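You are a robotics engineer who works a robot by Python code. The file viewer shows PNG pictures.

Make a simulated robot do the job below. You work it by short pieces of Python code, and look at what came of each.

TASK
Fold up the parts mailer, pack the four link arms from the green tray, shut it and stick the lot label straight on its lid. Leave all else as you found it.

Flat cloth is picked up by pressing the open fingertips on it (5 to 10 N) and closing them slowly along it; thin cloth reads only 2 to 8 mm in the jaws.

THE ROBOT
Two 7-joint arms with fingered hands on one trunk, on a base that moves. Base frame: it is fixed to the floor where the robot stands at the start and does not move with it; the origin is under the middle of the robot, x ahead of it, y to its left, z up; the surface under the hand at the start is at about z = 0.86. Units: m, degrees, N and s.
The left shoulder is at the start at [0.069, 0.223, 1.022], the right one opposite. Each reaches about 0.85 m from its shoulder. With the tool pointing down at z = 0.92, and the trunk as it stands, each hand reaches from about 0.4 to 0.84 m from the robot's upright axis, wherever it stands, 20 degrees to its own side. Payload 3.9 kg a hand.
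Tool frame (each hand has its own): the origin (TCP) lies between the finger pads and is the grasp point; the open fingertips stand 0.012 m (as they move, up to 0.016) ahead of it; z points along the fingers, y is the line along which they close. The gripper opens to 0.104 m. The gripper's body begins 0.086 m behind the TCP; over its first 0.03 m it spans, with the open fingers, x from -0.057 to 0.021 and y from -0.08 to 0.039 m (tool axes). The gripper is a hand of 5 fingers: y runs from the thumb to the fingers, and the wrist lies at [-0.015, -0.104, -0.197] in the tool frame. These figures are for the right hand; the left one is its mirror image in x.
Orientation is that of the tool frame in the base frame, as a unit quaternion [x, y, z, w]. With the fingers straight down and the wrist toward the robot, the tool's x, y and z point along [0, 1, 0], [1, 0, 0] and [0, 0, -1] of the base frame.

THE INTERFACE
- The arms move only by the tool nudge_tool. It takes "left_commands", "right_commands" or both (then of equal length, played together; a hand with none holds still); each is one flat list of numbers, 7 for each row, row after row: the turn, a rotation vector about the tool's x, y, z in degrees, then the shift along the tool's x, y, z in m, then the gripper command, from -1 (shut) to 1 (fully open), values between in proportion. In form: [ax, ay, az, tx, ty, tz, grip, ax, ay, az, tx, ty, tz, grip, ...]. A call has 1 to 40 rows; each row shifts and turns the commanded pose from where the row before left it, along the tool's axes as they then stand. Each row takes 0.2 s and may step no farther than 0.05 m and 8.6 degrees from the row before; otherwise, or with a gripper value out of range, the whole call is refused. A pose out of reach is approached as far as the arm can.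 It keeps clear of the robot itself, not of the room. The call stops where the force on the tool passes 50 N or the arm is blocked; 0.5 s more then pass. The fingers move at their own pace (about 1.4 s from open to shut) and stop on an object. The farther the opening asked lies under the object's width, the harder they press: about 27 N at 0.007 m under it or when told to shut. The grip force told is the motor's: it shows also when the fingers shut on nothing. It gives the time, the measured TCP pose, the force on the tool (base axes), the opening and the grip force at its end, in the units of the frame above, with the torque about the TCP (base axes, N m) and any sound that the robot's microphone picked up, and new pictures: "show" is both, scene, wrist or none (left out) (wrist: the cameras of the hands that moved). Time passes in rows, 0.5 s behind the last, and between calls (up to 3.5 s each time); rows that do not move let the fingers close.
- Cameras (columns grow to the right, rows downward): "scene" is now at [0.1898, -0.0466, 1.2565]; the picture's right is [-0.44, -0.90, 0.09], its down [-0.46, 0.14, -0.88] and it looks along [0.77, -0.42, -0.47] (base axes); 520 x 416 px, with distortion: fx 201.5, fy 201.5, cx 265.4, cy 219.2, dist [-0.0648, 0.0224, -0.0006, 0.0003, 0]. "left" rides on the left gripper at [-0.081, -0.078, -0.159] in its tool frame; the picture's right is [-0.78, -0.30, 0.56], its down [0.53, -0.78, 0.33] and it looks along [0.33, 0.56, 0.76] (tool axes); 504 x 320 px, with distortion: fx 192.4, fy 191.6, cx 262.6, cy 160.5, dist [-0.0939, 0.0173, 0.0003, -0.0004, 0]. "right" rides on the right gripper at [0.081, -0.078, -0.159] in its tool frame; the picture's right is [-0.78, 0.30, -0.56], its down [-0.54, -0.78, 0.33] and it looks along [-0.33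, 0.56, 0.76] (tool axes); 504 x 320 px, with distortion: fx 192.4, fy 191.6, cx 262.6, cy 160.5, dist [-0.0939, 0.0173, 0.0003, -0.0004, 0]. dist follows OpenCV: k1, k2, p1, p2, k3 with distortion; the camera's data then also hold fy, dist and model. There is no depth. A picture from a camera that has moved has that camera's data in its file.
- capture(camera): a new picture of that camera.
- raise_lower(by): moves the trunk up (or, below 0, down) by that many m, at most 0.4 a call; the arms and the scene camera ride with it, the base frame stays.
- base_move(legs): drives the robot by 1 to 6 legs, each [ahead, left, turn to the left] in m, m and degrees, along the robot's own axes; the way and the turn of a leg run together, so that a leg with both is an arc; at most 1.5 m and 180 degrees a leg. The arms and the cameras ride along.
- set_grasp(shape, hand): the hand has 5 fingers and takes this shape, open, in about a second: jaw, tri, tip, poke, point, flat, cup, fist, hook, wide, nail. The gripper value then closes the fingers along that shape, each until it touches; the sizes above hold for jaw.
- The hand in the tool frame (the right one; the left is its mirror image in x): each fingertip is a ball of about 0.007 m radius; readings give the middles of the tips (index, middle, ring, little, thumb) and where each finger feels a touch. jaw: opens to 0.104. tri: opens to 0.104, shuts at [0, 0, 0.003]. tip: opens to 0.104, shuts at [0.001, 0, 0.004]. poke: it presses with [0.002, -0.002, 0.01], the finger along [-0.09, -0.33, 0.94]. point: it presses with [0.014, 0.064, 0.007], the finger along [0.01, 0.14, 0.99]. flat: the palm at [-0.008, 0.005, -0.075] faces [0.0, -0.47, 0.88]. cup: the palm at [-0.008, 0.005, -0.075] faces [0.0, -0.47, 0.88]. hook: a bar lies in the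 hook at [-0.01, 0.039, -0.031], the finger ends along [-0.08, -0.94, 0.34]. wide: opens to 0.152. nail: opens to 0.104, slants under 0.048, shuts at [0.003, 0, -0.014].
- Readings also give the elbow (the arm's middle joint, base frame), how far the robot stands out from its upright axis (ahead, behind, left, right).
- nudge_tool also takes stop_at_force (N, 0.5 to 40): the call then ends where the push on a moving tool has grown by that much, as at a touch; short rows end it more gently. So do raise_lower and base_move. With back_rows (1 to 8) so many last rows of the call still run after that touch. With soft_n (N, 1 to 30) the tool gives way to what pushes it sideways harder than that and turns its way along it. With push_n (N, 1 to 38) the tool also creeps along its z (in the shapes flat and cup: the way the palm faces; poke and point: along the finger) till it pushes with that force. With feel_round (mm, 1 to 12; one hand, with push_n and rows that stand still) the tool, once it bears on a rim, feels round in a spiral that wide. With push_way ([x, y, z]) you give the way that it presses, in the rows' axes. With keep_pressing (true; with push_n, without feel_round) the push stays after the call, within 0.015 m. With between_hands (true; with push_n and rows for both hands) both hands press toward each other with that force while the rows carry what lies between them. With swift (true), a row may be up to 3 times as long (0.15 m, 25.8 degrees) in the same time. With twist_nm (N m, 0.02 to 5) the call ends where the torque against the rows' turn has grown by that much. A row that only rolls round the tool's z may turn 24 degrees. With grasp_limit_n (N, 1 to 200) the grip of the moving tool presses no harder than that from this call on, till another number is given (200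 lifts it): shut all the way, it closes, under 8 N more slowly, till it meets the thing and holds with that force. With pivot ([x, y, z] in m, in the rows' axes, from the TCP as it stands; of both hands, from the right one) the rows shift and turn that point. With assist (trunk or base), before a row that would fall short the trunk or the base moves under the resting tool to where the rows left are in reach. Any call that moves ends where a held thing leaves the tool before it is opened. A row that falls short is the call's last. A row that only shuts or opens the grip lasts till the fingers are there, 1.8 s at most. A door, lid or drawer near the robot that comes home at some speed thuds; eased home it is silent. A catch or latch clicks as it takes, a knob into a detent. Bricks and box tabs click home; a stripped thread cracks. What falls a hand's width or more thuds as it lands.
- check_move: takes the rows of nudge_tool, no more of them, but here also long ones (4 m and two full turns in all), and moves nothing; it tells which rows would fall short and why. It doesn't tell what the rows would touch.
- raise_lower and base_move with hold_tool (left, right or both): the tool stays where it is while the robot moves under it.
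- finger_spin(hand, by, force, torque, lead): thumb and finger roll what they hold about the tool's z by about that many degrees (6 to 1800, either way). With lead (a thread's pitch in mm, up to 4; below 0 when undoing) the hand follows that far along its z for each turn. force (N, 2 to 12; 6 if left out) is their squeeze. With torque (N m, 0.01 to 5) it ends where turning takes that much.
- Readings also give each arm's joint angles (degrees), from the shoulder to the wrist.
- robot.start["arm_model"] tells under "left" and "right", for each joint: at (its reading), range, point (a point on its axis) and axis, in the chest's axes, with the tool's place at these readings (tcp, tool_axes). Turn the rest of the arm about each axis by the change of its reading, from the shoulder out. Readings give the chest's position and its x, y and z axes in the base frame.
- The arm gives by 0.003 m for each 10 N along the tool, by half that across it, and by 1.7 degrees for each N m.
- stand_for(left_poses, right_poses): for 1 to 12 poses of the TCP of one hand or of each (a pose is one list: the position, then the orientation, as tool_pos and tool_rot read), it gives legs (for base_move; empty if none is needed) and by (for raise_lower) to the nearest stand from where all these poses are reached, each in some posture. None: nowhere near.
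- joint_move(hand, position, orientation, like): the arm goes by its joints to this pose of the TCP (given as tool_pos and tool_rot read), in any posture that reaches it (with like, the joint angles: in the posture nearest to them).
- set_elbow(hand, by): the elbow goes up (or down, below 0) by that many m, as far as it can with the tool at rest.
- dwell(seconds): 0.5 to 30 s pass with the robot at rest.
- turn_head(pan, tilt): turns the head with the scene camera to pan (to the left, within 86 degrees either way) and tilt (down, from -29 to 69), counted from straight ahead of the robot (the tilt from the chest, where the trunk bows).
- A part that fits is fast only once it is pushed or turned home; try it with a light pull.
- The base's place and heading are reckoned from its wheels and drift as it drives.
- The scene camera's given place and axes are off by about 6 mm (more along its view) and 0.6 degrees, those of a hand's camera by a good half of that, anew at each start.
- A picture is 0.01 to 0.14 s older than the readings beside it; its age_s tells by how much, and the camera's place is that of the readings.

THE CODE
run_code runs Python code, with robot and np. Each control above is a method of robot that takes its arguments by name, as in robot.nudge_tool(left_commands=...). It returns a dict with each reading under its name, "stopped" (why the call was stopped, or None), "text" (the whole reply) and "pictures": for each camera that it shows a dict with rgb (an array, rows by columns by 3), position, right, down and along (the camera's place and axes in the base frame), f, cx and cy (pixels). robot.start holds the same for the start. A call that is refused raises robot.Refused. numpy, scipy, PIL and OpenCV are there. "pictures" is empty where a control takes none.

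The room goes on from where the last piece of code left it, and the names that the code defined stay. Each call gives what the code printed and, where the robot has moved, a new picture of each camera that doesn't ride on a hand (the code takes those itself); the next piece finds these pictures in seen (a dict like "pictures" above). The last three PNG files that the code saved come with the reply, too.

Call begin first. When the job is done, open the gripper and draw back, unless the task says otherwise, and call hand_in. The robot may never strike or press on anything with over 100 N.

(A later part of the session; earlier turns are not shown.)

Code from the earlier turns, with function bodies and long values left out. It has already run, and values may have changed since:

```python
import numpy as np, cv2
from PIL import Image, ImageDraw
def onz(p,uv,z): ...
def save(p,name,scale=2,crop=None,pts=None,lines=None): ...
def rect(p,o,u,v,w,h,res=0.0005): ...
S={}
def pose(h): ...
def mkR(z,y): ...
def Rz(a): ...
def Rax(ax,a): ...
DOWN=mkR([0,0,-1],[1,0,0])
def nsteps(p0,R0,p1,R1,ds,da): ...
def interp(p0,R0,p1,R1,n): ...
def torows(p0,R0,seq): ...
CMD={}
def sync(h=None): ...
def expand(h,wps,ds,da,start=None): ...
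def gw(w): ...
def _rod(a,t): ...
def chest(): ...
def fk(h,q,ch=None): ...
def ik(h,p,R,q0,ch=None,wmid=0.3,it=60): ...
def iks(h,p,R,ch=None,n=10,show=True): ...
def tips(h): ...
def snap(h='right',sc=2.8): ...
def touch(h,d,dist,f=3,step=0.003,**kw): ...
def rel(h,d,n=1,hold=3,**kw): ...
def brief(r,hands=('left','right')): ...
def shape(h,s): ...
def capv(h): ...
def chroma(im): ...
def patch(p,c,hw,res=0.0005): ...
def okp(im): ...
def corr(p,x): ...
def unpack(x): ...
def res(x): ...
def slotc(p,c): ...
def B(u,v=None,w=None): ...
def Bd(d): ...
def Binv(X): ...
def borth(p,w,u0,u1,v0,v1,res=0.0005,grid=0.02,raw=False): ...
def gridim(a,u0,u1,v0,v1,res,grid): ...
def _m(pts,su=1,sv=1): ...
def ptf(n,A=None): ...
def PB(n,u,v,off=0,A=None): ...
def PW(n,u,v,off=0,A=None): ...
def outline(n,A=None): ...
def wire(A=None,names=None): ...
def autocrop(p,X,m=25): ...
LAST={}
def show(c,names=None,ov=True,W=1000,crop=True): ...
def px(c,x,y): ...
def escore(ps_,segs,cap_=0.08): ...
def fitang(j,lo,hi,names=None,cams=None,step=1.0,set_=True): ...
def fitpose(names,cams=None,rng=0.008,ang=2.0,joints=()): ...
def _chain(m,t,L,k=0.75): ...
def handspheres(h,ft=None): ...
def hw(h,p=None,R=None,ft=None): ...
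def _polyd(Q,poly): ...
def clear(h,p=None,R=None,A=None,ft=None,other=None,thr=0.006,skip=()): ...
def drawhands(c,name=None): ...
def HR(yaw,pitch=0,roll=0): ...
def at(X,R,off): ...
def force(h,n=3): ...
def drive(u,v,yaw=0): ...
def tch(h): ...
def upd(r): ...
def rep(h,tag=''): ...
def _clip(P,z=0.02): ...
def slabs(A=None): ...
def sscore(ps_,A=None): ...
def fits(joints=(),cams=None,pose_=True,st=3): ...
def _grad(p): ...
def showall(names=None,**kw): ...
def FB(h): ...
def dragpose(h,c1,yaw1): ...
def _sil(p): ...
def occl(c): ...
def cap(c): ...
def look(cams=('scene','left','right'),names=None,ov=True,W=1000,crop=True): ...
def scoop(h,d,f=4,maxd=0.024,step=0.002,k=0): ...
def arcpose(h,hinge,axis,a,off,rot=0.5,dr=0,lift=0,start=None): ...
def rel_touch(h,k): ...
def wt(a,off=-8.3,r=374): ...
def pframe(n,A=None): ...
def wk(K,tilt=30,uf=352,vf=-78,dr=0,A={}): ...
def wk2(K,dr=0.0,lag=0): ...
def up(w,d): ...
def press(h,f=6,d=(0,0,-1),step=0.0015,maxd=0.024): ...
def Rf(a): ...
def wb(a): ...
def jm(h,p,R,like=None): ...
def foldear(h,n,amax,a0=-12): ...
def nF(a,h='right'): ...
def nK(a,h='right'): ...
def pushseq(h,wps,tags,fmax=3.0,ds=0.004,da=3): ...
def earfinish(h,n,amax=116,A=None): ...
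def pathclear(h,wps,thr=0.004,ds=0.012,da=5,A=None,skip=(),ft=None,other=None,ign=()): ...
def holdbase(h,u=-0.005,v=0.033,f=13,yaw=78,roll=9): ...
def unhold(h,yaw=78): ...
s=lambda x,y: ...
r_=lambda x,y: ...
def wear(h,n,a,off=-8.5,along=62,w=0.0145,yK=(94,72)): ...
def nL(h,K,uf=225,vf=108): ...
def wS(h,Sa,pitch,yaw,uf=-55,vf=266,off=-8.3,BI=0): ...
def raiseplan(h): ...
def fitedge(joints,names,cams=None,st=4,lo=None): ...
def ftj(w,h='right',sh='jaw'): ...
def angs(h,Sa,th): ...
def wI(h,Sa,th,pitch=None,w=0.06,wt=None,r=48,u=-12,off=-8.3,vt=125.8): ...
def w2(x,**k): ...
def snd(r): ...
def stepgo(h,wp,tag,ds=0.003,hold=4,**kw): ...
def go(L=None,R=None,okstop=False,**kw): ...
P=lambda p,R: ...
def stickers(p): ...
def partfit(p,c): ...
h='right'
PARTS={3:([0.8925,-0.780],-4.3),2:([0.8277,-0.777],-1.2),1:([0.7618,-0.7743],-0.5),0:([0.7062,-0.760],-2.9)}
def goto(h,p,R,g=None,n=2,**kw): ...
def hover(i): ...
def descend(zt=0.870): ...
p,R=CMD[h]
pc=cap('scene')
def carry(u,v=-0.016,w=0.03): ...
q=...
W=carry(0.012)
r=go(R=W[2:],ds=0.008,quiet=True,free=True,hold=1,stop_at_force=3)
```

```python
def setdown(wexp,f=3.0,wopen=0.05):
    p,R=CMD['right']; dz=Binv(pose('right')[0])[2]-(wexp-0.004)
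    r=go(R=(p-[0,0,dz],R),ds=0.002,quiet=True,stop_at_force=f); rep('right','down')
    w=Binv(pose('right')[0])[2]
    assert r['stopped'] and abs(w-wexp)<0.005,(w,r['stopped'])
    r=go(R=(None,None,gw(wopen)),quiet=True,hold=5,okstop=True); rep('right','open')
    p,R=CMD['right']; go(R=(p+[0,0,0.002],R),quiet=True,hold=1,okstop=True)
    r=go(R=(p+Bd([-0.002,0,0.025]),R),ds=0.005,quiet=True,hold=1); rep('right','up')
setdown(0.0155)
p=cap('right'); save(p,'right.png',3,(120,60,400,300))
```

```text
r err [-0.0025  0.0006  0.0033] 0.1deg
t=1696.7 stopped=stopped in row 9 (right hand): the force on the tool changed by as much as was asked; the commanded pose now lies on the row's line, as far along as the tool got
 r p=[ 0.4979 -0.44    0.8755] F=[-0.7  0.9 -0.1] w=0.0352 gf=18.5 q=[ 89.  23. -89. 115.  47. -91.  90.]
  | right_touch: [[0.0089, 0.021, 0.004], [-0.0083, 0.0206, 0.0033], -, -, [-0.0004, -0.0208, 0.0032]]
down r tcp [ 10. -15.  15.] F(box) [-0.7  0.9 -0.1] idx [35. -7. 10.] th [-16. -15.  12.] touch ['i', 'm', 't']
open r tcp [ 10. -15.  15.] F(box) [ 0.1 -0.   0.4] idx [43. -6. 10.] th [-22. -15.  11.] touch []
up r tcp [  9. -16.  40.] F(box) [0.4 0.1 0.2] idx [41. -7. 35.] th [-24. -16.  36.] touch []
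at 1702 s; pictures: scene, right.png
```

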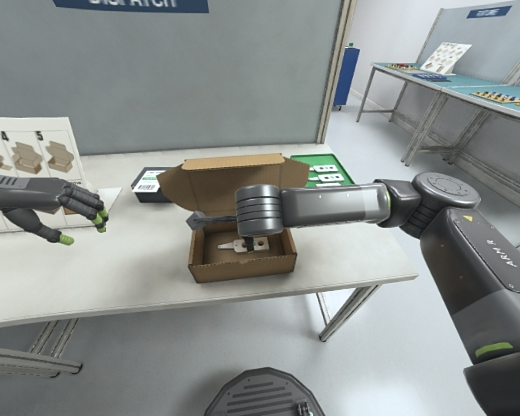

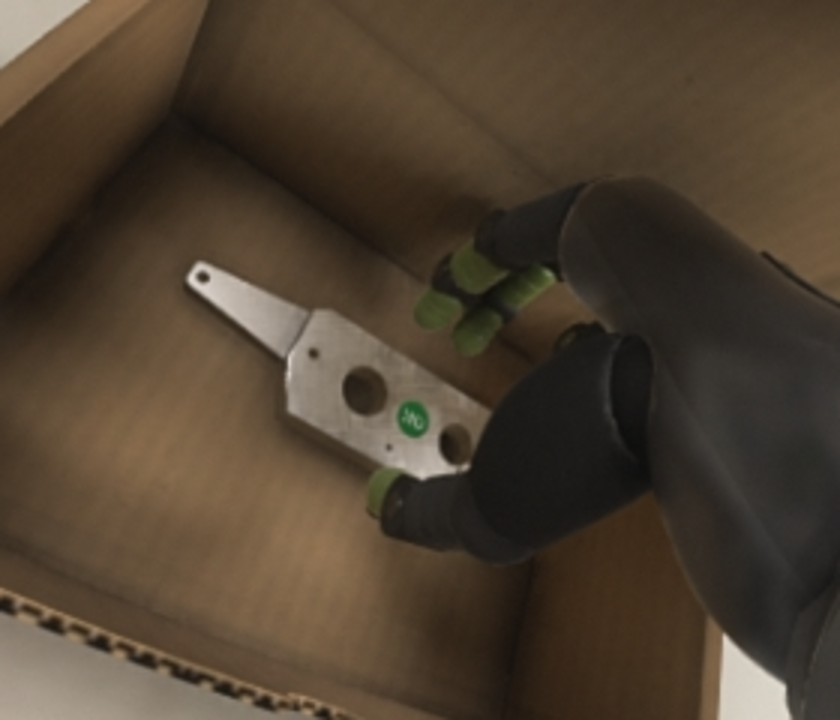

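```python
def leave():
    W=[(B(-0.004,-0.016,0.08),HR(0)),(B(-0.02,-0.016,0.114),HR(0)),(B(-0.02,-0.32,0.114),HR(8)),(np.array([0.63,-0.765,0.975]),DOWN)]
    cl=pathclear('right',W,thr=0.015); print(cl); assert all(c[0]>2 for c in cl.values())
    go(R=W,ds=0.022,quiet=True,free=True)
def measure(i,tail):
    c=np.array(PARTS[i][0]); out=[]
    for d in ([-0.03,-0.045,0.965],[0.0,-0.05,0.95]):
        go(R=(np.array([c[0]+d[0],c[1]+d[1],d[2]]),DOWN),ds=0.02,quiet=True,free=True,hold=3); p=cap('right')
        s=[onz(p,uv,0.8775)[0][:2] for uv in stickers(p)]; s=min(s,key=lambda x:np.linalg.norm(x-c))
        f=partfit(p,s); out.append((*s,f['body'][4])); print('  sticker',np.round(s,4),f)
    m=np.mean(out,0); a=m[2]
    PARTS[i]=(m[:2]+Rz(a).apply([0,tail*0.0112,0])[:2],a); print(PARTS[i])
leave()
r=upd(robot.base_move(legs=[[0.11,0.0,0]],stop_at_force=6)); sync(); print(r['stopped'],S['robot x, y, heading'])
measure(2,1)
p=hover(2)
```

```text
{}
None [0.1443, -0.4131, -2.1]
  sticker [ 0.8282 -0.7906] {'all': (828.3, -764.9, 40.9, 132.5, -1.6), 'body': (827.8, -782.8, 40.9, 96.3, -1.6)}
  sticker [ 0.8274 -0.7904] {'all': (827.6, -764.6, 41.2, 133.4, -1.7), 'body': (827.0, -782.5, 41.2, 97.3, -1.7)}
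(array([ 0.8281, -0.7793]), np.float64(-1.65))
[ 0.8288 -0.7793  0.8964] [[0.8614, -0.7707, 0.8915], [0.8605, -0.7891, 0.8924], [0.7961, -0.7785, 0.8927]]
at 1716 s; pictures: scene, right.png
```

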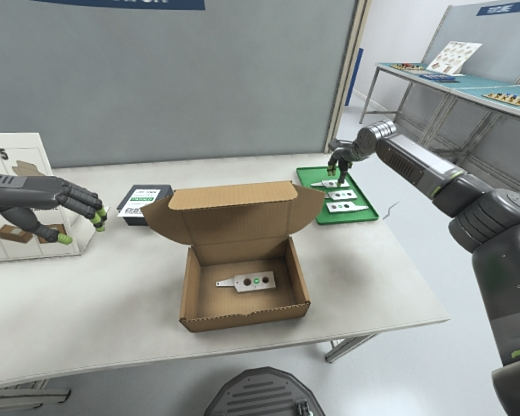

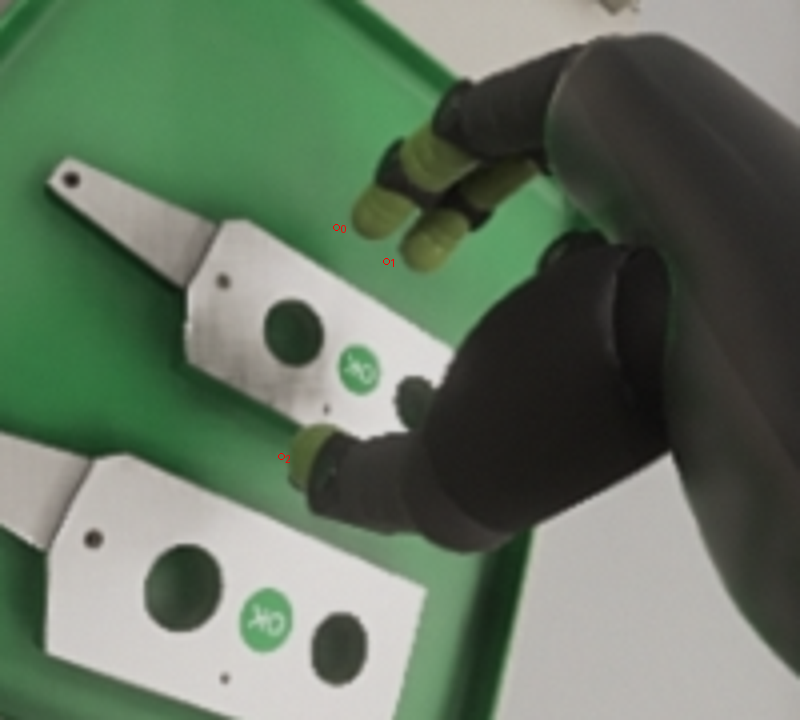

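```python
def grip():
    r=descend(); z=pose('right')[0][2]; assert z<0.878
    p,R=CMD['right']; go(R=(np.r_[p[:2],max(z+0.0008,0.8745)],R),quiet=True,hold=2,okstop=True)
    r=go(R=(None,None,gw(0.028)),quiet=True,hold=7,grasp_limit_n=18); print(pose('right')[0],S['right_gripper_width'],S['right_finger_force'],S['right_mean force'],S['right_touch'])
    assert 0.032<S['right_gripper_width']<0.04
    p,R=CMD['right']
    go(R=(p+[0,0,0.012],R),ds=0.003,quiet=True,hold=2)
    go(R=(p+[0,0,0.05],R),ds=0.008,quiet=True,hold=4); print('lifted',S['right_mean force'],S['right_gripper_width'])
    pc=cap('right'); save(pc,'held.png',4,(170,110,370,290))
grip()
go(R=[(np.array([0.82,-0.775,0.96]),CMD[h][1]),(np.array([0.74,-0.765,0.975]),DOWN)],ds=0.02,quiet=True)
r=upd(robot.base_move(legs=[[-0.11,0.0,0]])); sync(); print(r['stopped'],S['robot x, y, heading'],pose(h)[0],S['right_gripper_width'])
look(('scene','left')); fits((),pose_=True)
W=carry(0.010,w=0.045); cl=pathclear(h,W,thr=0.02,ign=('tray',)); print(cl); assert all(c[0]>2 for c in cl.values())
go(R=W[:2],ds=0.02,quiet=True,free=True,hold=1); rep(h)
look(); fits((),pose_=True)
W=carry(0.010,w=0.045)
r=go(R=W[2:],ds=0.008,quiet=True,free=True,hold=1,stop_at_force=3); rep(h)
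look(); showall()
```

```text
r err [-0.0005 -0.001   0.0056] 0.2deg
t=1719.0 stopped=stopped in row 14 (right hand): the force on the tool changed by as much as was asked; the commanded pose now lies on the row's line, as far along as the tool got
 r p=[ 0.828  -0.7803  0.8758] F=[-0.2  0.3  1.1] w=0.0496 gf=0.0 q=[ 86.  41. -75.  59.  68. -57.  19.]
  | right_touch: [[0.0131, 0.0341, 0.0126], -, -, -, -]
z [ 0.828  -0.7803  0.8758] stopped in row 14 (right hand): the force on the tool changed by as much as was asked; the commanded pose now lies on the row's line, as far along as the tool got [[0.0131, 0.0341, 0.0126], None, None, None, None]
[ 0.828  -0.7803  0.8755] 0.0369 18.2 [0.21, -0.07, 0.36] [[0.0095, 0.0212, 0.0034], [-0.0086, 0.0212, 0.0047], None, None, [-0.0004, -0.0213, 0.0033]]
lifted [-0.04, -0.15, -1.3] 0.0368
None [0.034, -0.4161, -2.1] [ 0.6321 -0.7617  0.9758] 0.0358
 sfit [ 0.4887 -0.4266  0.8605] -1.06 moved (array([ 0.9, -1.9]), np.float64(-0.17)) {}
{'K': (15, 'middle1', '48/49'), 'lid': (15, 'middle1', '48/49')}
 r tcp [-22. -16. 113.] F(box) [-0.4  0.2 -1.5] idx [  4.  -7. 108.] th [-48. -15. 110.] touch ['i', 'm', 't']
 sfit [ 0.488  -0.4248  0.8605] -1.12 moved (array([-0.8,  1.8]), np.float64(-0.05)) {}
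 r tcp [ 12. -16.  45.] F(box) [ 0.4 -1.  -1.2] idx [38. -7. 40.] th [-13. -17.  42.] touch ['i', 'm', 't']
at 1739 s; pictures: scene, scene.png, left.png, right.png
```

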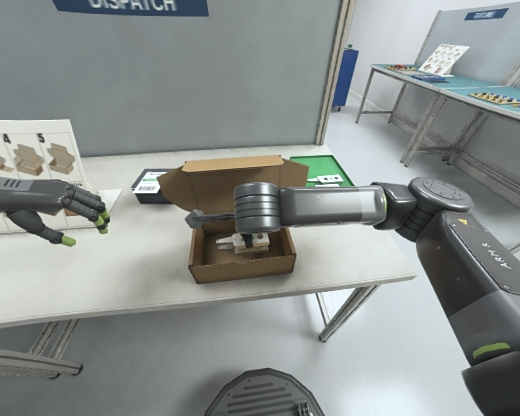

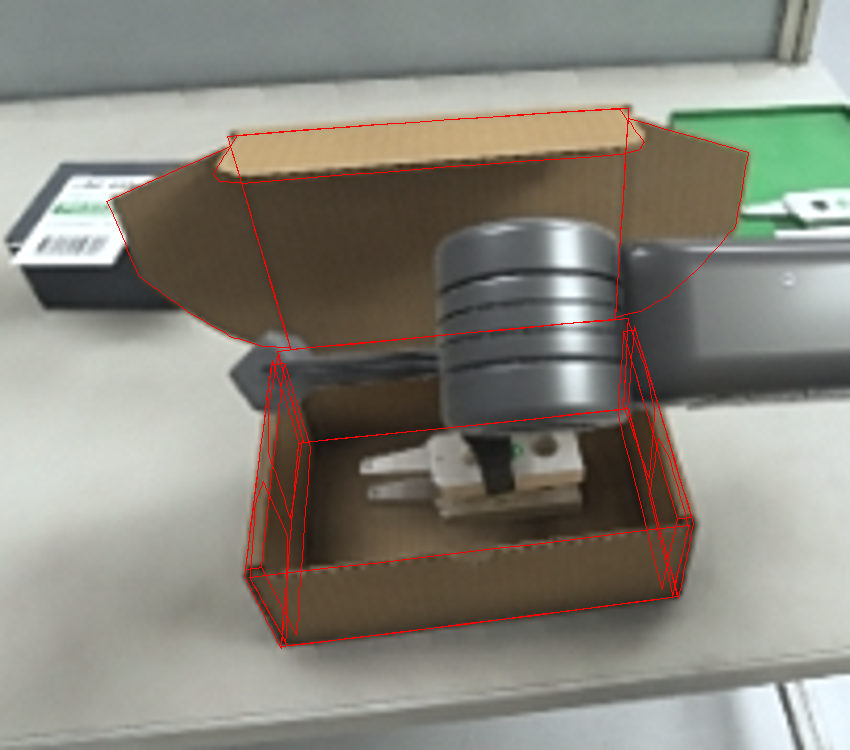

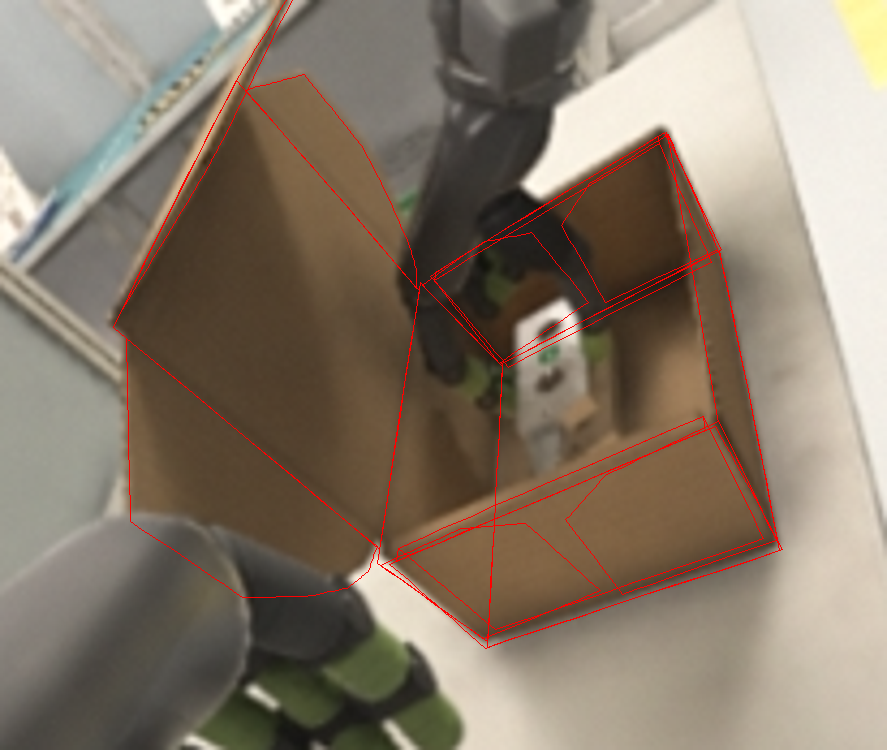

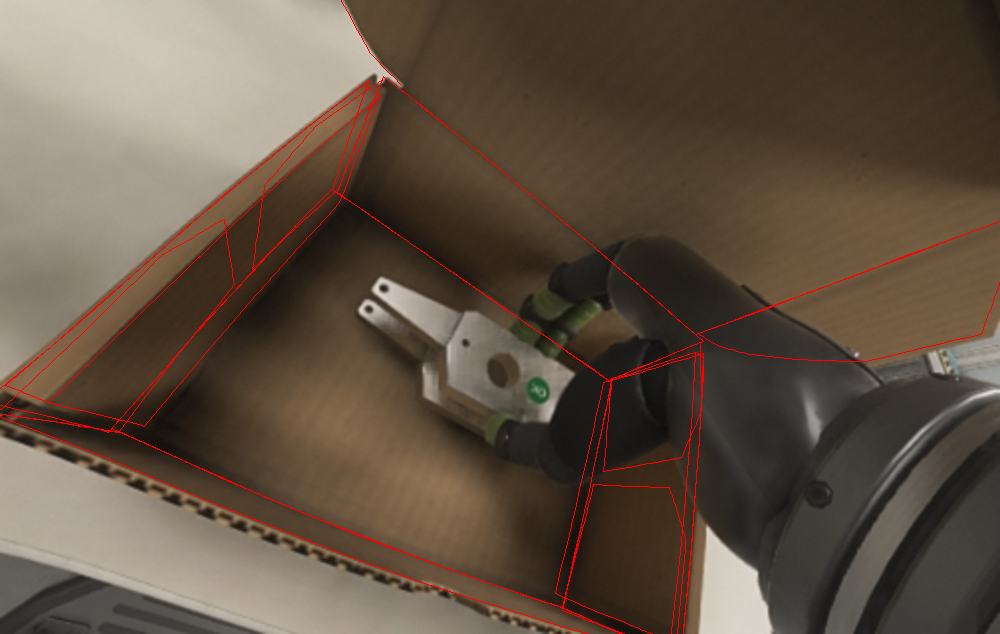

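```python
setdown(0.0285)
p=cap('right'); save(p,'right.png',3,(120,60,400,300))
TBt=np.array(S['right_fingertips'][4])
def wpush(u,pitch,w=0.0115): R=HR(0,pitch); return (at(B(u,-0.016,w),R,TBt),R)
for u,pi in ((-0.026,25),(-0.005,28),(0.023,32),(0.023,38)):
    w=wpush(u,pi); T=Binv(w[0]+w[1].apply(np.array(S['right_fingertips'])))
    q,e,mg,pts=ik(h,*w,S['right_joint angles'])
    print(u,pi,clear(h,*w,thr=0.02),np.round(T[[0,2]]*1000).tolist(),np.round(q),round(mg),round(e,4))
```

```text
down r tcp [ 10. -16.  25.] F(box) [-0.   0.2  1.1] idx [36. -7. 20.] th [-15. -16.  22.] touch ['i', 'm', 't']
Traceback (most recent call last):
  File "code154", line 1, in <module>
    setdown(0.0285)
    ~~~~~~~^^^^^^^^
  File "code151", line 5, in setdown
    assert r['stopped'] and abs(w-wexp)<0.005,(w,r['stopped'])
           ^^^^^^^^^^^^^^^^^^^^^^^^^^^^^^^^^^
AssertionError: (np.float64(0.02479999999999993), None)
at 1741 s; pictures: scene
```

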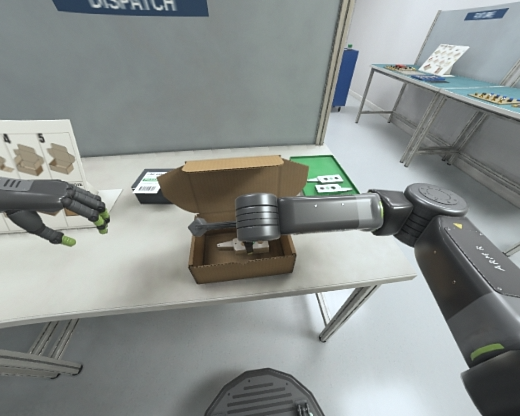

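```python
def release(wopen=0.05):
    r=go(R=(None,None,gw(wopen)),quiet=True,hold=5,okstop=True); rep('right','open')
    p,R=CMD['right']; go(R=(p+[0,0,0.002],R),quiet=True,hold=1,okstop=True)
    r=go(R=(p+Bd([-0.002,0,0.025]),R),ds=0.005,quiet=True,hold=1); rep('right','up')
def setdown(wexp,f=2.2):
    p,R=CMD['right']; dz=Binv(pose('right')[0])[2]-(wexp-0.004)
    r=go(R=(p-[0,0,dz],R),ds=0.002,quiet=True,stop_at_force=f,hold=0); 
    if not r['stopped']: go(R=(None,None),hold=2,quiet=True)
    rep('right','down'); w=Binv(pose('right')[0])[2]
    assert (r['stopped'] or FB('right')[2]>0.2) and abs(w-wexp)<0.005,(w,r['stopped'])
    release()
release()
p=cap('right'); save(p,'right.png',3,(120,60,400,300))
TBt=np.array(S['right_fingertips'][4])
def wpush(u,pitch,w=0.0115): R=HR(0,pitch); return (at(B(u,-0.016,w),R,TBt),R)
for u,pi in ((-0.026,18),(-0.026,25),(-0.005,28),(0.023,32),(0.023,38)):
    w=wpush(u,pi); T=Binv(w[0]+w[1].apply(np.array(S['right_fingertips'])))
    q,e,mg,pts=ik(h,*w,S['right_joint angles'])
    print(u,pi,clear(h,*w,thr=0.02),np.round(T[[0,2]]*1000).tolist(),np.round(q),round(mg),round(e,4))
```

```text
open r tcp [ 11. -17.  27.] F(box) [0.  0.1 0.4] idx [43. -8. 23.] th [-22. -17.  23.] touch []
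up r tcp [ 10. -18.  51.] F(box) [0.7 0.1 1. ] idx [42. -9. 47.] th [-22. -17.  47.] touch []
-0.026 18 {'base': '2 thumb3', 'F': '11 thumb1', 'table': '4 thumb3'} [[36.0, -7.0, 31.0], [-20.0, -41.0, 76.0]] [ 87.  23. -96. 125.  24. -98. 100.] 17 0.0
-0.026 25 {'base': '2 thumb3', 'F': '1 thumb1', 'table': '4 thumb3'} [[33.0, -7.0, 38.0], [-28.0, -41.0, 77.0]] [  74.   22.  -89.  127.    7. -104.   90.] 11 0.0
-0.005 28 {'base': '2 thumb3', 'F': '7 wrist', 'K': '15 middle2', 'table': '4 thumb3'} [[53.0, -7.0, 41.0], [-10.0, -41.0, 76.0]] [  63.   22.  -79.  124.   -3. -101.   79.] 14 0.0
0.023 32 {'base': '2 thumb3', 'F': '4 wrist', 'K': '-9 middle2', 'lid': '-1 middle2', 'table': '4 thumb3'} [[78.0, -7.0, 45.0], [13.0, -41.0, 76.0]] [ 54.  20. -70. 121. -13. -94.  70.] 21 0.0
0.023 38 {'base': '2 thumb3', 'F': '-8 wrist', 'K': '-2 middle2', 'lid': '3 middle2', 'table': '4 thumb3'} [[75.0, -7.0, 51.0], [7.0, -41.0, 75.0]] [ 41.  16. -61. 121. -27. -87.  60.] 23 0.0
at 1745 s; pictures: scene, right.png
```

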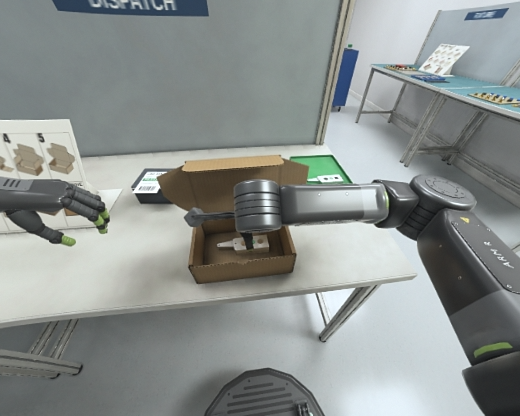

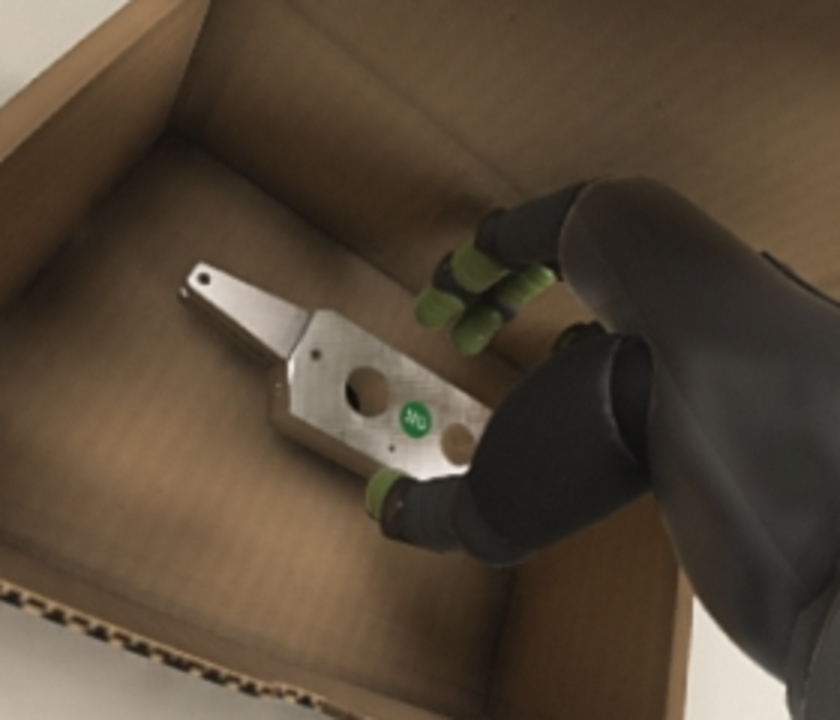

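```python
go(R=[(B(-0.004,-0.016,0.08),HR(0)),(B(-0.015,-0.016,0.114),HR(0))],ds=0.015,quiet=True,free=True)
shape('right','poke'); go(R=(None,None),quiet=True,hold=2); print(np.round(np.array(S['right_fingertips'])*1000))
PK=np.array(S['right_fingertips'][0])
def wpush(u,pitch,w=0.0115,yaw=0): R=HR(yaw,pitch); return (at(B(u,-0.016,w),R,PK),R)
for u,pi,yaw in ((-0.024,8,0),(-0.024,14,0),(-0.005,16,0),(0.023,16,0),(0.023,22,0),(-0.024,14,25),(0.023,22,25)):
    w=wpush(u,pi,yaw=yaw); T=Binv(w[0]+w[1].apply(np.array(S['right_fingertips'])))
    q,e,mg,pts=ik(h,*w,S['right_joint angles'])
    P,r_,nm=hw(h,*w); Pb=Binv(P); k=(Pb[:,2]-r_<0.028)
    print(u,pi,yaw,clear(h,*w,thr=0.02),'lead',[(round(a*1000),round(b*1000)) for a,b in zip(Pb[k,2],Pb[k,0]+r_[k]-u-0.007)],np.round(q),round(mg),round(e,4))
```

```text
[[  1.   1.   3.]
 [ -9.  -4. -48.]
 [-25.  -9. -56.]
 [-37. -10. -61.]
 [  6.  -3. -41.]]
-0.024 8 0 {'base': '2 index3', 'F': '1 thumb1', 'table': '4 index3'} lead [(34, 11), (28, 10), (28, 9), (23, 6), (17, 3), (11, 0), (35, -18), (28, -16), (28, -17), (33, -15)] [  94.   22. -100.  125.   39.  -93.  105.] 19 0.0
-0.024 14 0 {'base': '2 index3', 'F': '-8 thumb1', 'table': '4 index3'} lead [(35, 9), (29, 8), (29, 7), (23, 5), (17, 2), (11, 0), (33, -20), (26, -17), (26, -18), (31, -17)] [  90.   22. -101.  128.   30.  -98.  106.] 16 0.0
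-0.005 16 0 {'base': '2 index3', 'F': '5 thumb1', 'table': '4 index3'} lead [(35, 8), (29, 7), (29, 7), (23, 4), (17, 2), (11, 0), (32, -21), (25, -18), (25, -19), (31, -18)] [ 86.  23. -97. 125.  25. -98. 101.] 17 0.0
0.023 16 0 {'base': '2 index3', 'F': '14 wrist', 'table': '4 index3'} lead [(35, 8), (29, 7), (29, 7), (23, 4), (17, 2), (11, 0), (32, -21), (25, -18), (25, -19), (31, -18)] [ 83.  23. -93. 121.  23. -95.  95.] 20 0.0
0.023 22 0 {'base': '2 index3', 'F': '2 wrist', 'table': '4 index3'} lead [(36, 5), (30, 5), (30, 5), (24, 3), (18, 2), (11, 0), (35, -26), (29, -23), (23, -19), (23, -20), (29, -20), (34, -20)] [ 72.  23. -86. 122.   9. -99.  88.] 16 0.0
-0.024 14 25 {'base': '2 index3', 'F': '-5 thumb1', 'table': '4 index3'} lead [(35, 7), (29, 7), (29, 6), (23, 4), (17, 2), (11, 0), (33, -20), (26, -18), (26, -19), (31, -18)] [ 70.  35. -80. 131.  25. -78.  67.] 13 0.0
0.023 22 25 {'base': '2 index3', 'F': '7 wrist', 'BR': '17 palm', 'IR': '17 palm', 'table': '4 index3'} lead [(36, 4), (30, 4), (30, 4), (24, 3), (18, 1), (11, 0), (35, -25), (29, -22), (23, -19), (23, -20), (29, -20), (34, -20)] [ 61.  35. -73. 125.  15. -70.  61.] 19 0.0
at 1749 s; pictures: scene
```

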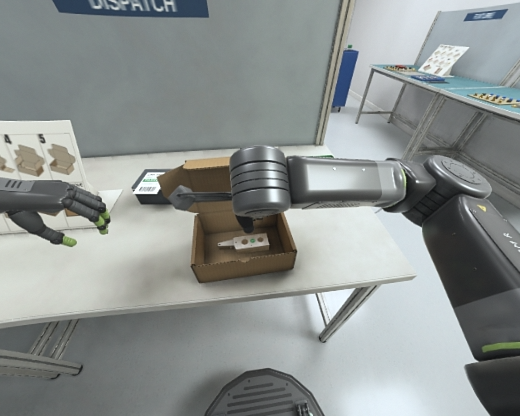

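```python
W=[wpush(-0.016,0,w=0.07),wpush(-0.026,0,w=0.04),wpush(-0.028,0,w=0.012)]
W2=[wpush(-0.018,5),wpush(-0.008,11),wpush(0.003,16),wpush(0.017,18)]
cl=pathclear(h,W+W2,thr=0.012,ign=('base','table')); print(cl); assert all(c[0]>2 for c in cl.values())
go(R=W[:2],ds=0.012,quiet=True,free=True,hold=1)
r=go(R=W[2],ds=0.004,quiet=True,free=True,stop_at_force=2.5); rep(h); assert not r['stopped']
pushseq(h,W2,[0,1,2,3],fmax=3.0,ds=0.003,da=2)
go(R=[wpush(0.008,14,w=0.014),wpush(-0.005,8,w=0.05),wpush(-0.015,0,w=0.11)],ds=0.01,quiet=True,free=True,hold=1)
look(); fits((),pose_=True); showall()
borth(LAST['right'],0.027,-0.09,0.09,-0.12,0.12).save('left.png')
```

```text
{'F': (8, 'wrist', '15/16')}
 r err [ 0.0031 -0.0001  0.024 ] 0.3deg
t=1752.2 stopped=stopped in row 4 (right hand): the force on the tool changed by as much as was asked; the commanded pose now lies on the row's line, as far along as the tool got
 r p=[ 0.4619 -0.4416  0.8997] F=[-0.6  0.5  0.3] w=0.0000 gf=0.0 q=[ 88.  23. -86. 122.  48. -98.  93.]
  | right_touch: [-, -, -, -, [-0.001, -0.0469, -0.0433]]
 r tcp [-26. -17.  39.] F(box) [-0.6  0.5  0.3] idx [-25. -16.  36.] th [-28. -12.  80.] touch ['t']
Traceback (most recent call last):
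  File "code157", line 5, in <module>
    r=go(R=W[2],ds=0.004,quiet=True,free=True,stop_at_force=2.5); rep(h); assert not r['stopped']
                                                                                 ^^^^^^^^^^^^^^^^
AssertionError
at 1752 s; pictures: scene
```

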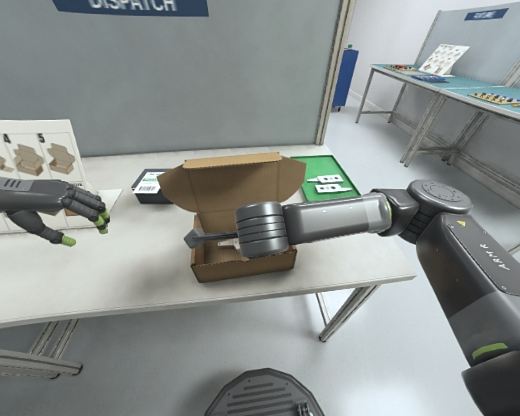

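```python
go(R=[wpush(-0.025,0,w=0.041),wpush(-0.018,0,w=0.041)],ds=0.004,quiet=True,free=True,hold=1,okstop=True); rep(h)
r=go(R=wpush(-0.018,0,w=0.0125),ds=0.002,quiet=True,stop_at_force=3); rep(h); print(S['right_touch'])
look(); showall()
```

```text
r tcp [-20. -17.  44.] F(box) [-0.1  0.9  1.1] idx [-19. -16.  41.] th [-23. -11.  85.] touch []
 r tcp [-20. -18.  16.] F(box) [ 0.1 -0.2  0.3] idx [-15. -16.  11.] th [-22. -12.  57.] touch []
Traceback (most recent call last):
  File "code158", line 2, in <module>
    r=go(R=wpush(-0.018,0,w=0.0125),ds=0.002,quiet=True,stop_at_force=3); rep(h); print(S['right_touch'])
                                                                                        ~^^^^^^^^^^^^^^^
KeyError: 'right_touch'
at 1757 s; pictures: scene
```

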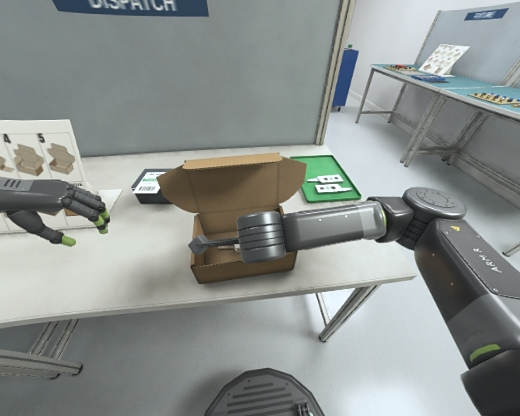

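```python
W2=[wpush(-0.010,3,w=0.0125),wpush(-0.002,8,w=0.0125),wpush(0.006,12,w=0.0125),wpush(0.014,15,w=0.0125)]
pushseq(h,W2,[0,1,2,3],fmax=3.0,ds=0.003,da=2)
look(); fits((),pose_=True); showall()
borth(LAST['right'],0.027,-0.09,0.09,-0.12,0.12).save('scene.png')
```

```text
0 r tcp [-11. -17.  16.] F(box) [-0.9  0.1  0.1] idx [-11. -15.  13.] th [-17. -11.  57.] touch ['i']
1 r tcp [ -4. -16.  16.] F(box) [-0.7 -0.1  0.2] idx [ -2. -15.  14.] th [-12. -10.  56.] touch ['i']
2 r tcp [  4. -16.  16.] F(box) [-0.7  0.3  0.1] idx [  9. -14.  13.] th [ -7. -10.  55.] touch []
3 r tcp [ 12. -16.  16.] F(box) [-0.7  0.1 -0. ] idx [ 14. -14.  14.] th [ -1. -10.  55.] touch ['i']
 sfit [ 0.4913 -0.4254  0.8605] 0.72 moved (array([ 3.3, -0.6]), np.float64(1.84)) {}
at 1764 s; pictures: scene, left.png, right.png, scene.png
```

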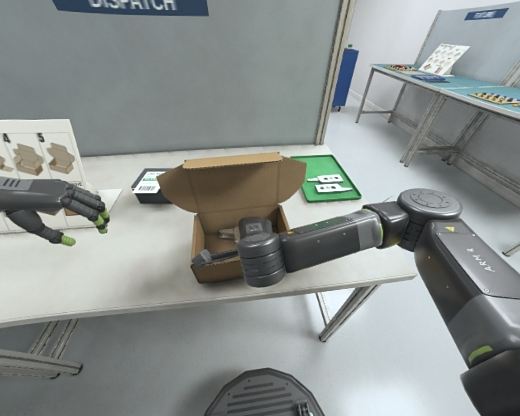

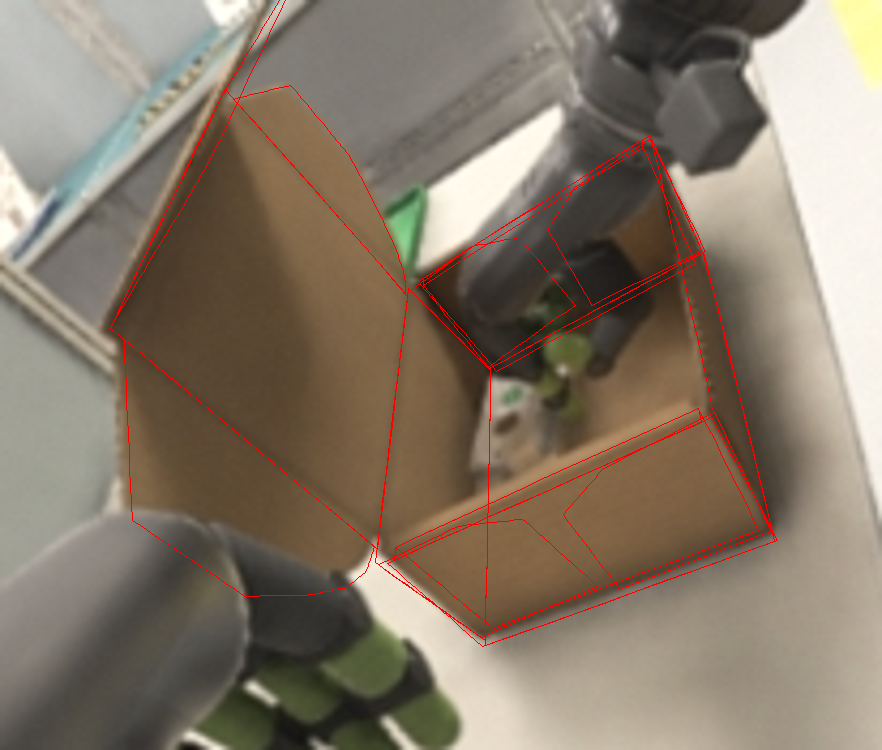

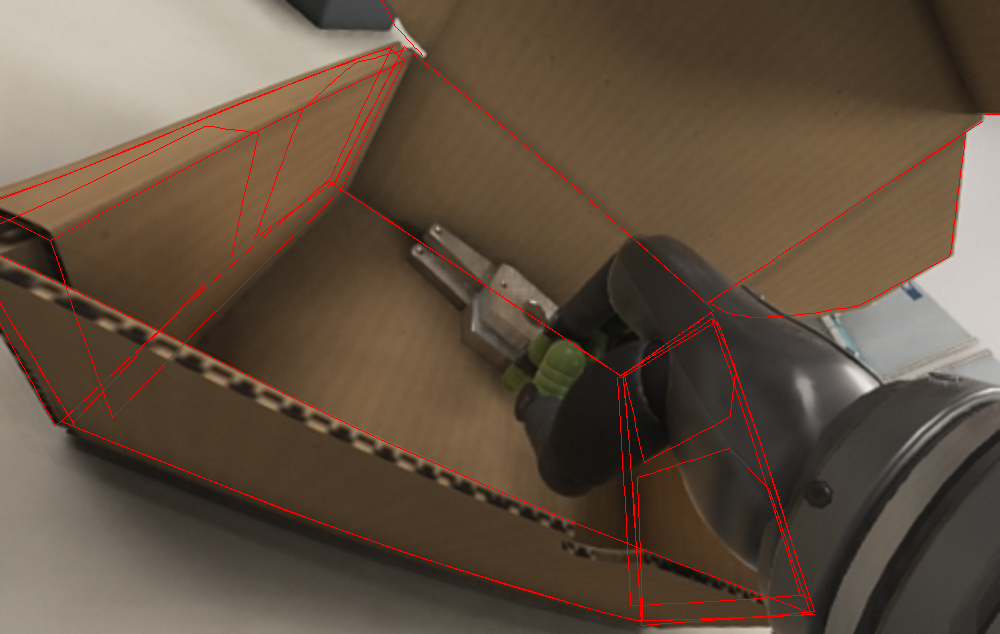

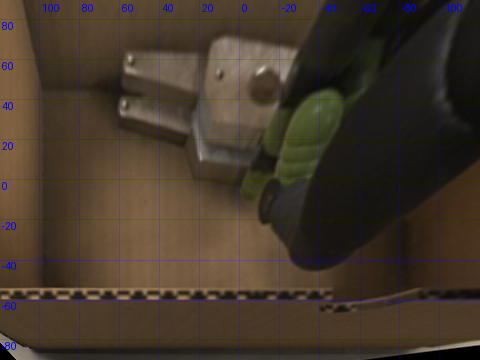

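```python
go(R=[wpush(0.003,12,w=0.015),wpush(-0.008,4,w=0.05),wpush(-0.015,0,w=0.11),(B(-0.02,-0.06,0.118),HR(0))],ds=0.01,quiet=True,free=True,hold=2)
look(); fits((),pose_=True); showall()
a=borth(LAST['right'],0.027,-0.09,0.09,-0.12,0.12,res=0.0004); b=borth(LAST['right'],0.015,-0.09,0.09,-0.12,0.12,res=0.0004)
im=Image.new('RGB',(a.width*2,a.height)); im.paste(a,(0,0)); im.paste(b,(a.width,0)); im.save('scene.png')
```

```text
sfit [ 0.4918 -0.4265  0.8605] 0.52 moved (array([ 0.5, -1.1]), np.float64(-0.21)) {}
at 1768 s; pictures: scene, left.png, right.png, scene.png
```

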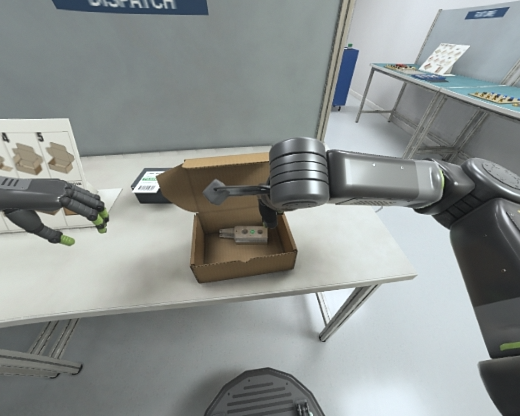

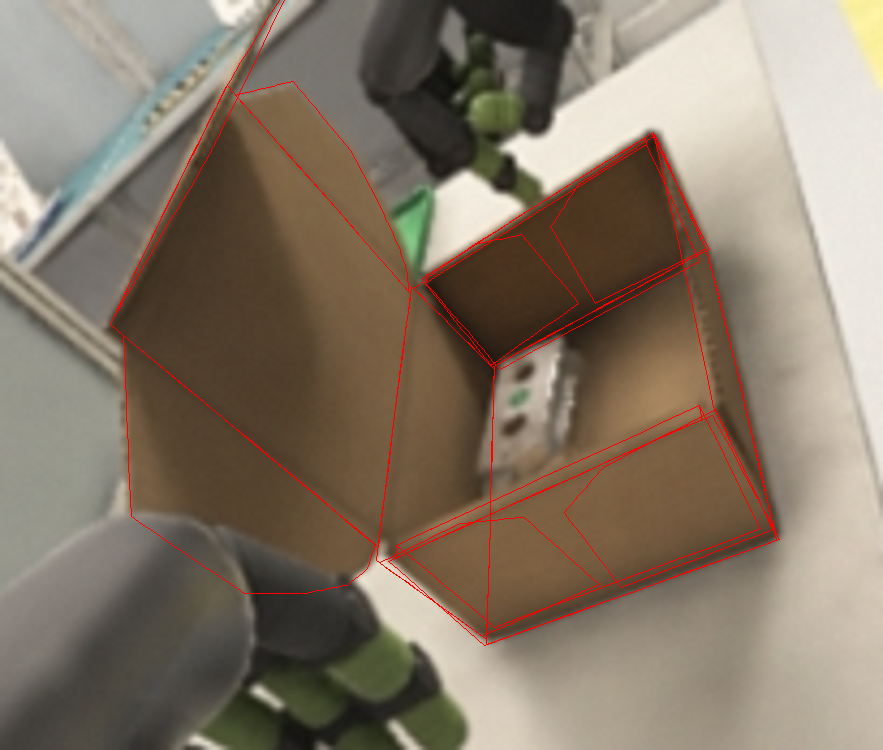

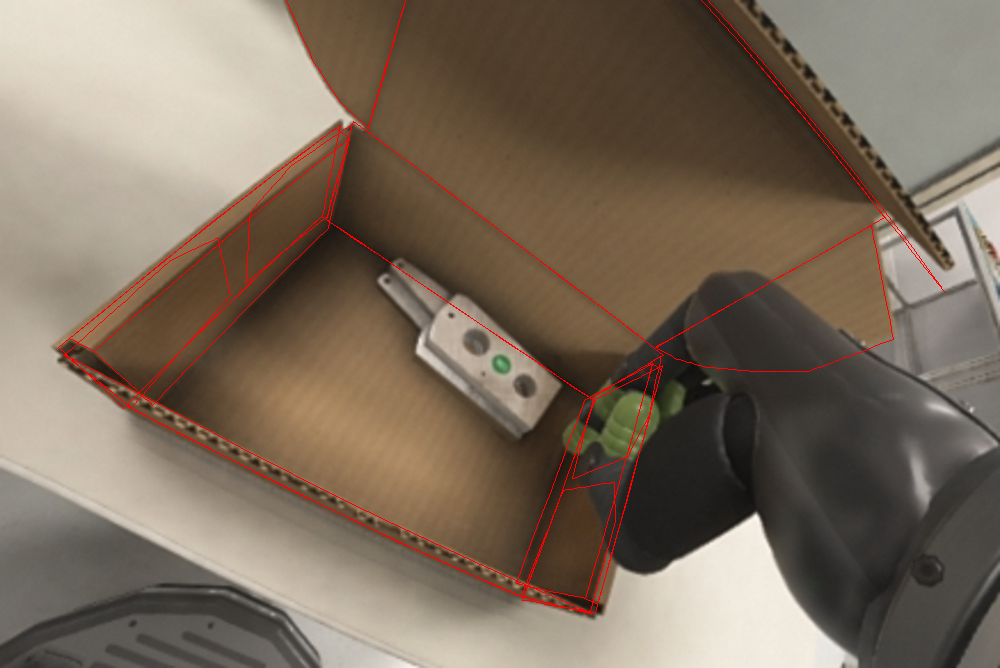

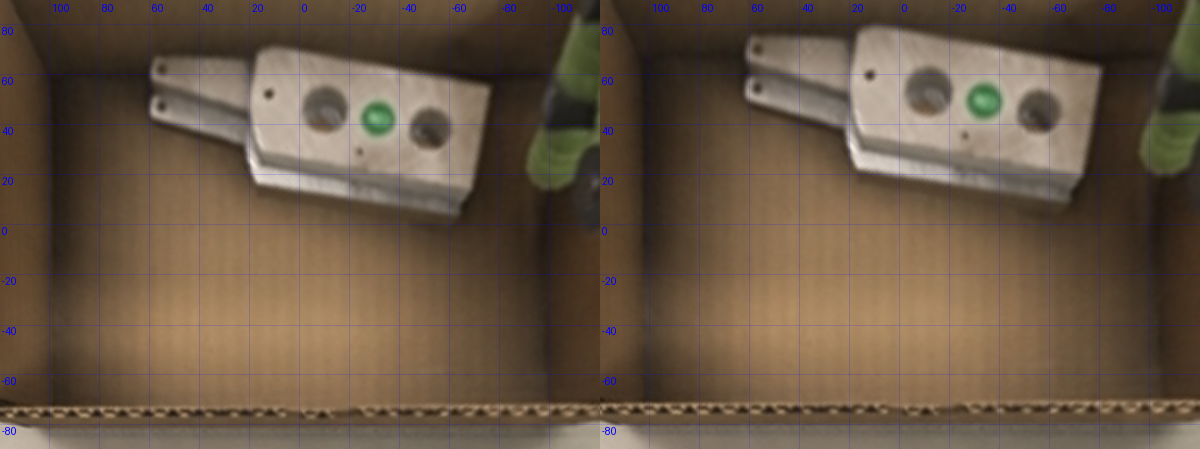

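```python
def wpush(u,pitch,w=0.0125,v=-0.042): R=HR(0,pitch); return (at(B(u,v,w),R,PK),R)
W=[wpush(-0.012,0,w=0.07),wpush(-0.010,2,w=0.04),wpush(-0.009,2)]
W2=[wpush(-0.002,8),wpush(0.006,12),wpush(0.012,15),wpush(0.017,17)]
cl=pathclear(h,W+W2,thr=0.014,ign=('base','table')); print(cl); assert all(c[0]>2 for c in cl.values())
r=go(R=W[:2],ds=0.008,quiet=True,free=True,hold=1,stop_at_force=2.5); assert not r['stopped']
r=go(R=W[2],ds=0.003,quiet=True,stop_at_force=2.5); rep(h); assert not r['stopped']
pushseq(h,W2,[0,1,2,3],fmax=2.5,ds=0.003,da=2)
go(R=[wpush(0.005,12,w=0.015),wpush(-0.008,4,w=0.05),wpush(-0.015,0,w=0.11),(B(-0.02,-0.06,0.118),HR(0))],ds=0.01,quiet=True,free=True,hold=2)
look(); fits((),pose_=True); showall()
def boxtop(c='right',ws=(0.027,0.015),name='scene.png'):
    ims=[borth(LAST[c],w,-0.09,0.09,-0.12,0.12,res=0.0004) for w in ws]
    im=Image.new('RGB',(ims[0].width*len(ims),ims[0].height))
    for i,a in enumerate(ims): im.paste(a,(i*a.width,0))
    im.save(name)
boxtop()
```

```text
{'BR': (12, 'little1', '10/16'), 'IR': (12, 'little1', '10/16'), 'F': (11, 'wrist', '15/16')}
 r tcp [ -9. -42.  15.] F(box) [-0.7  0.9  0. ] idx [ -8. -40.  12.] th [-14. -36.  56.] touch []
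0 r tcp [ -4. -43.  15.] F(box) [0.1 0.1 0.1] idx [ -3. -40.  13.] th [-12. -37.  55.] touch []
1 r tcp [  5. -42.  13.] F(box) [-0.5 -0.2  0. ] idx [  4. -40.  11.] th [ -6. -37.  53.] touch []
2 r tcp [ 11. -43.  14.] F(box) [-0.8 -0.2  0.1] idx [ 12. -41.  11.] th [ -2. -37.  52.] touch ['i']
3 r tcp [ 14. -43.  14.] F(box) [-0.6  0.1 -0. ] idx [ 17. -41.  12.] th [ -0. -37.  52.] touch ['i']
 sfit [ 0.4921 -0.4274  0.8605] 0.66 moved (array([ 0.3, -0.9]), np.float64(0.14)) {}
at 1782 s; pictures: scene, left.png, right.png, scene.png
```

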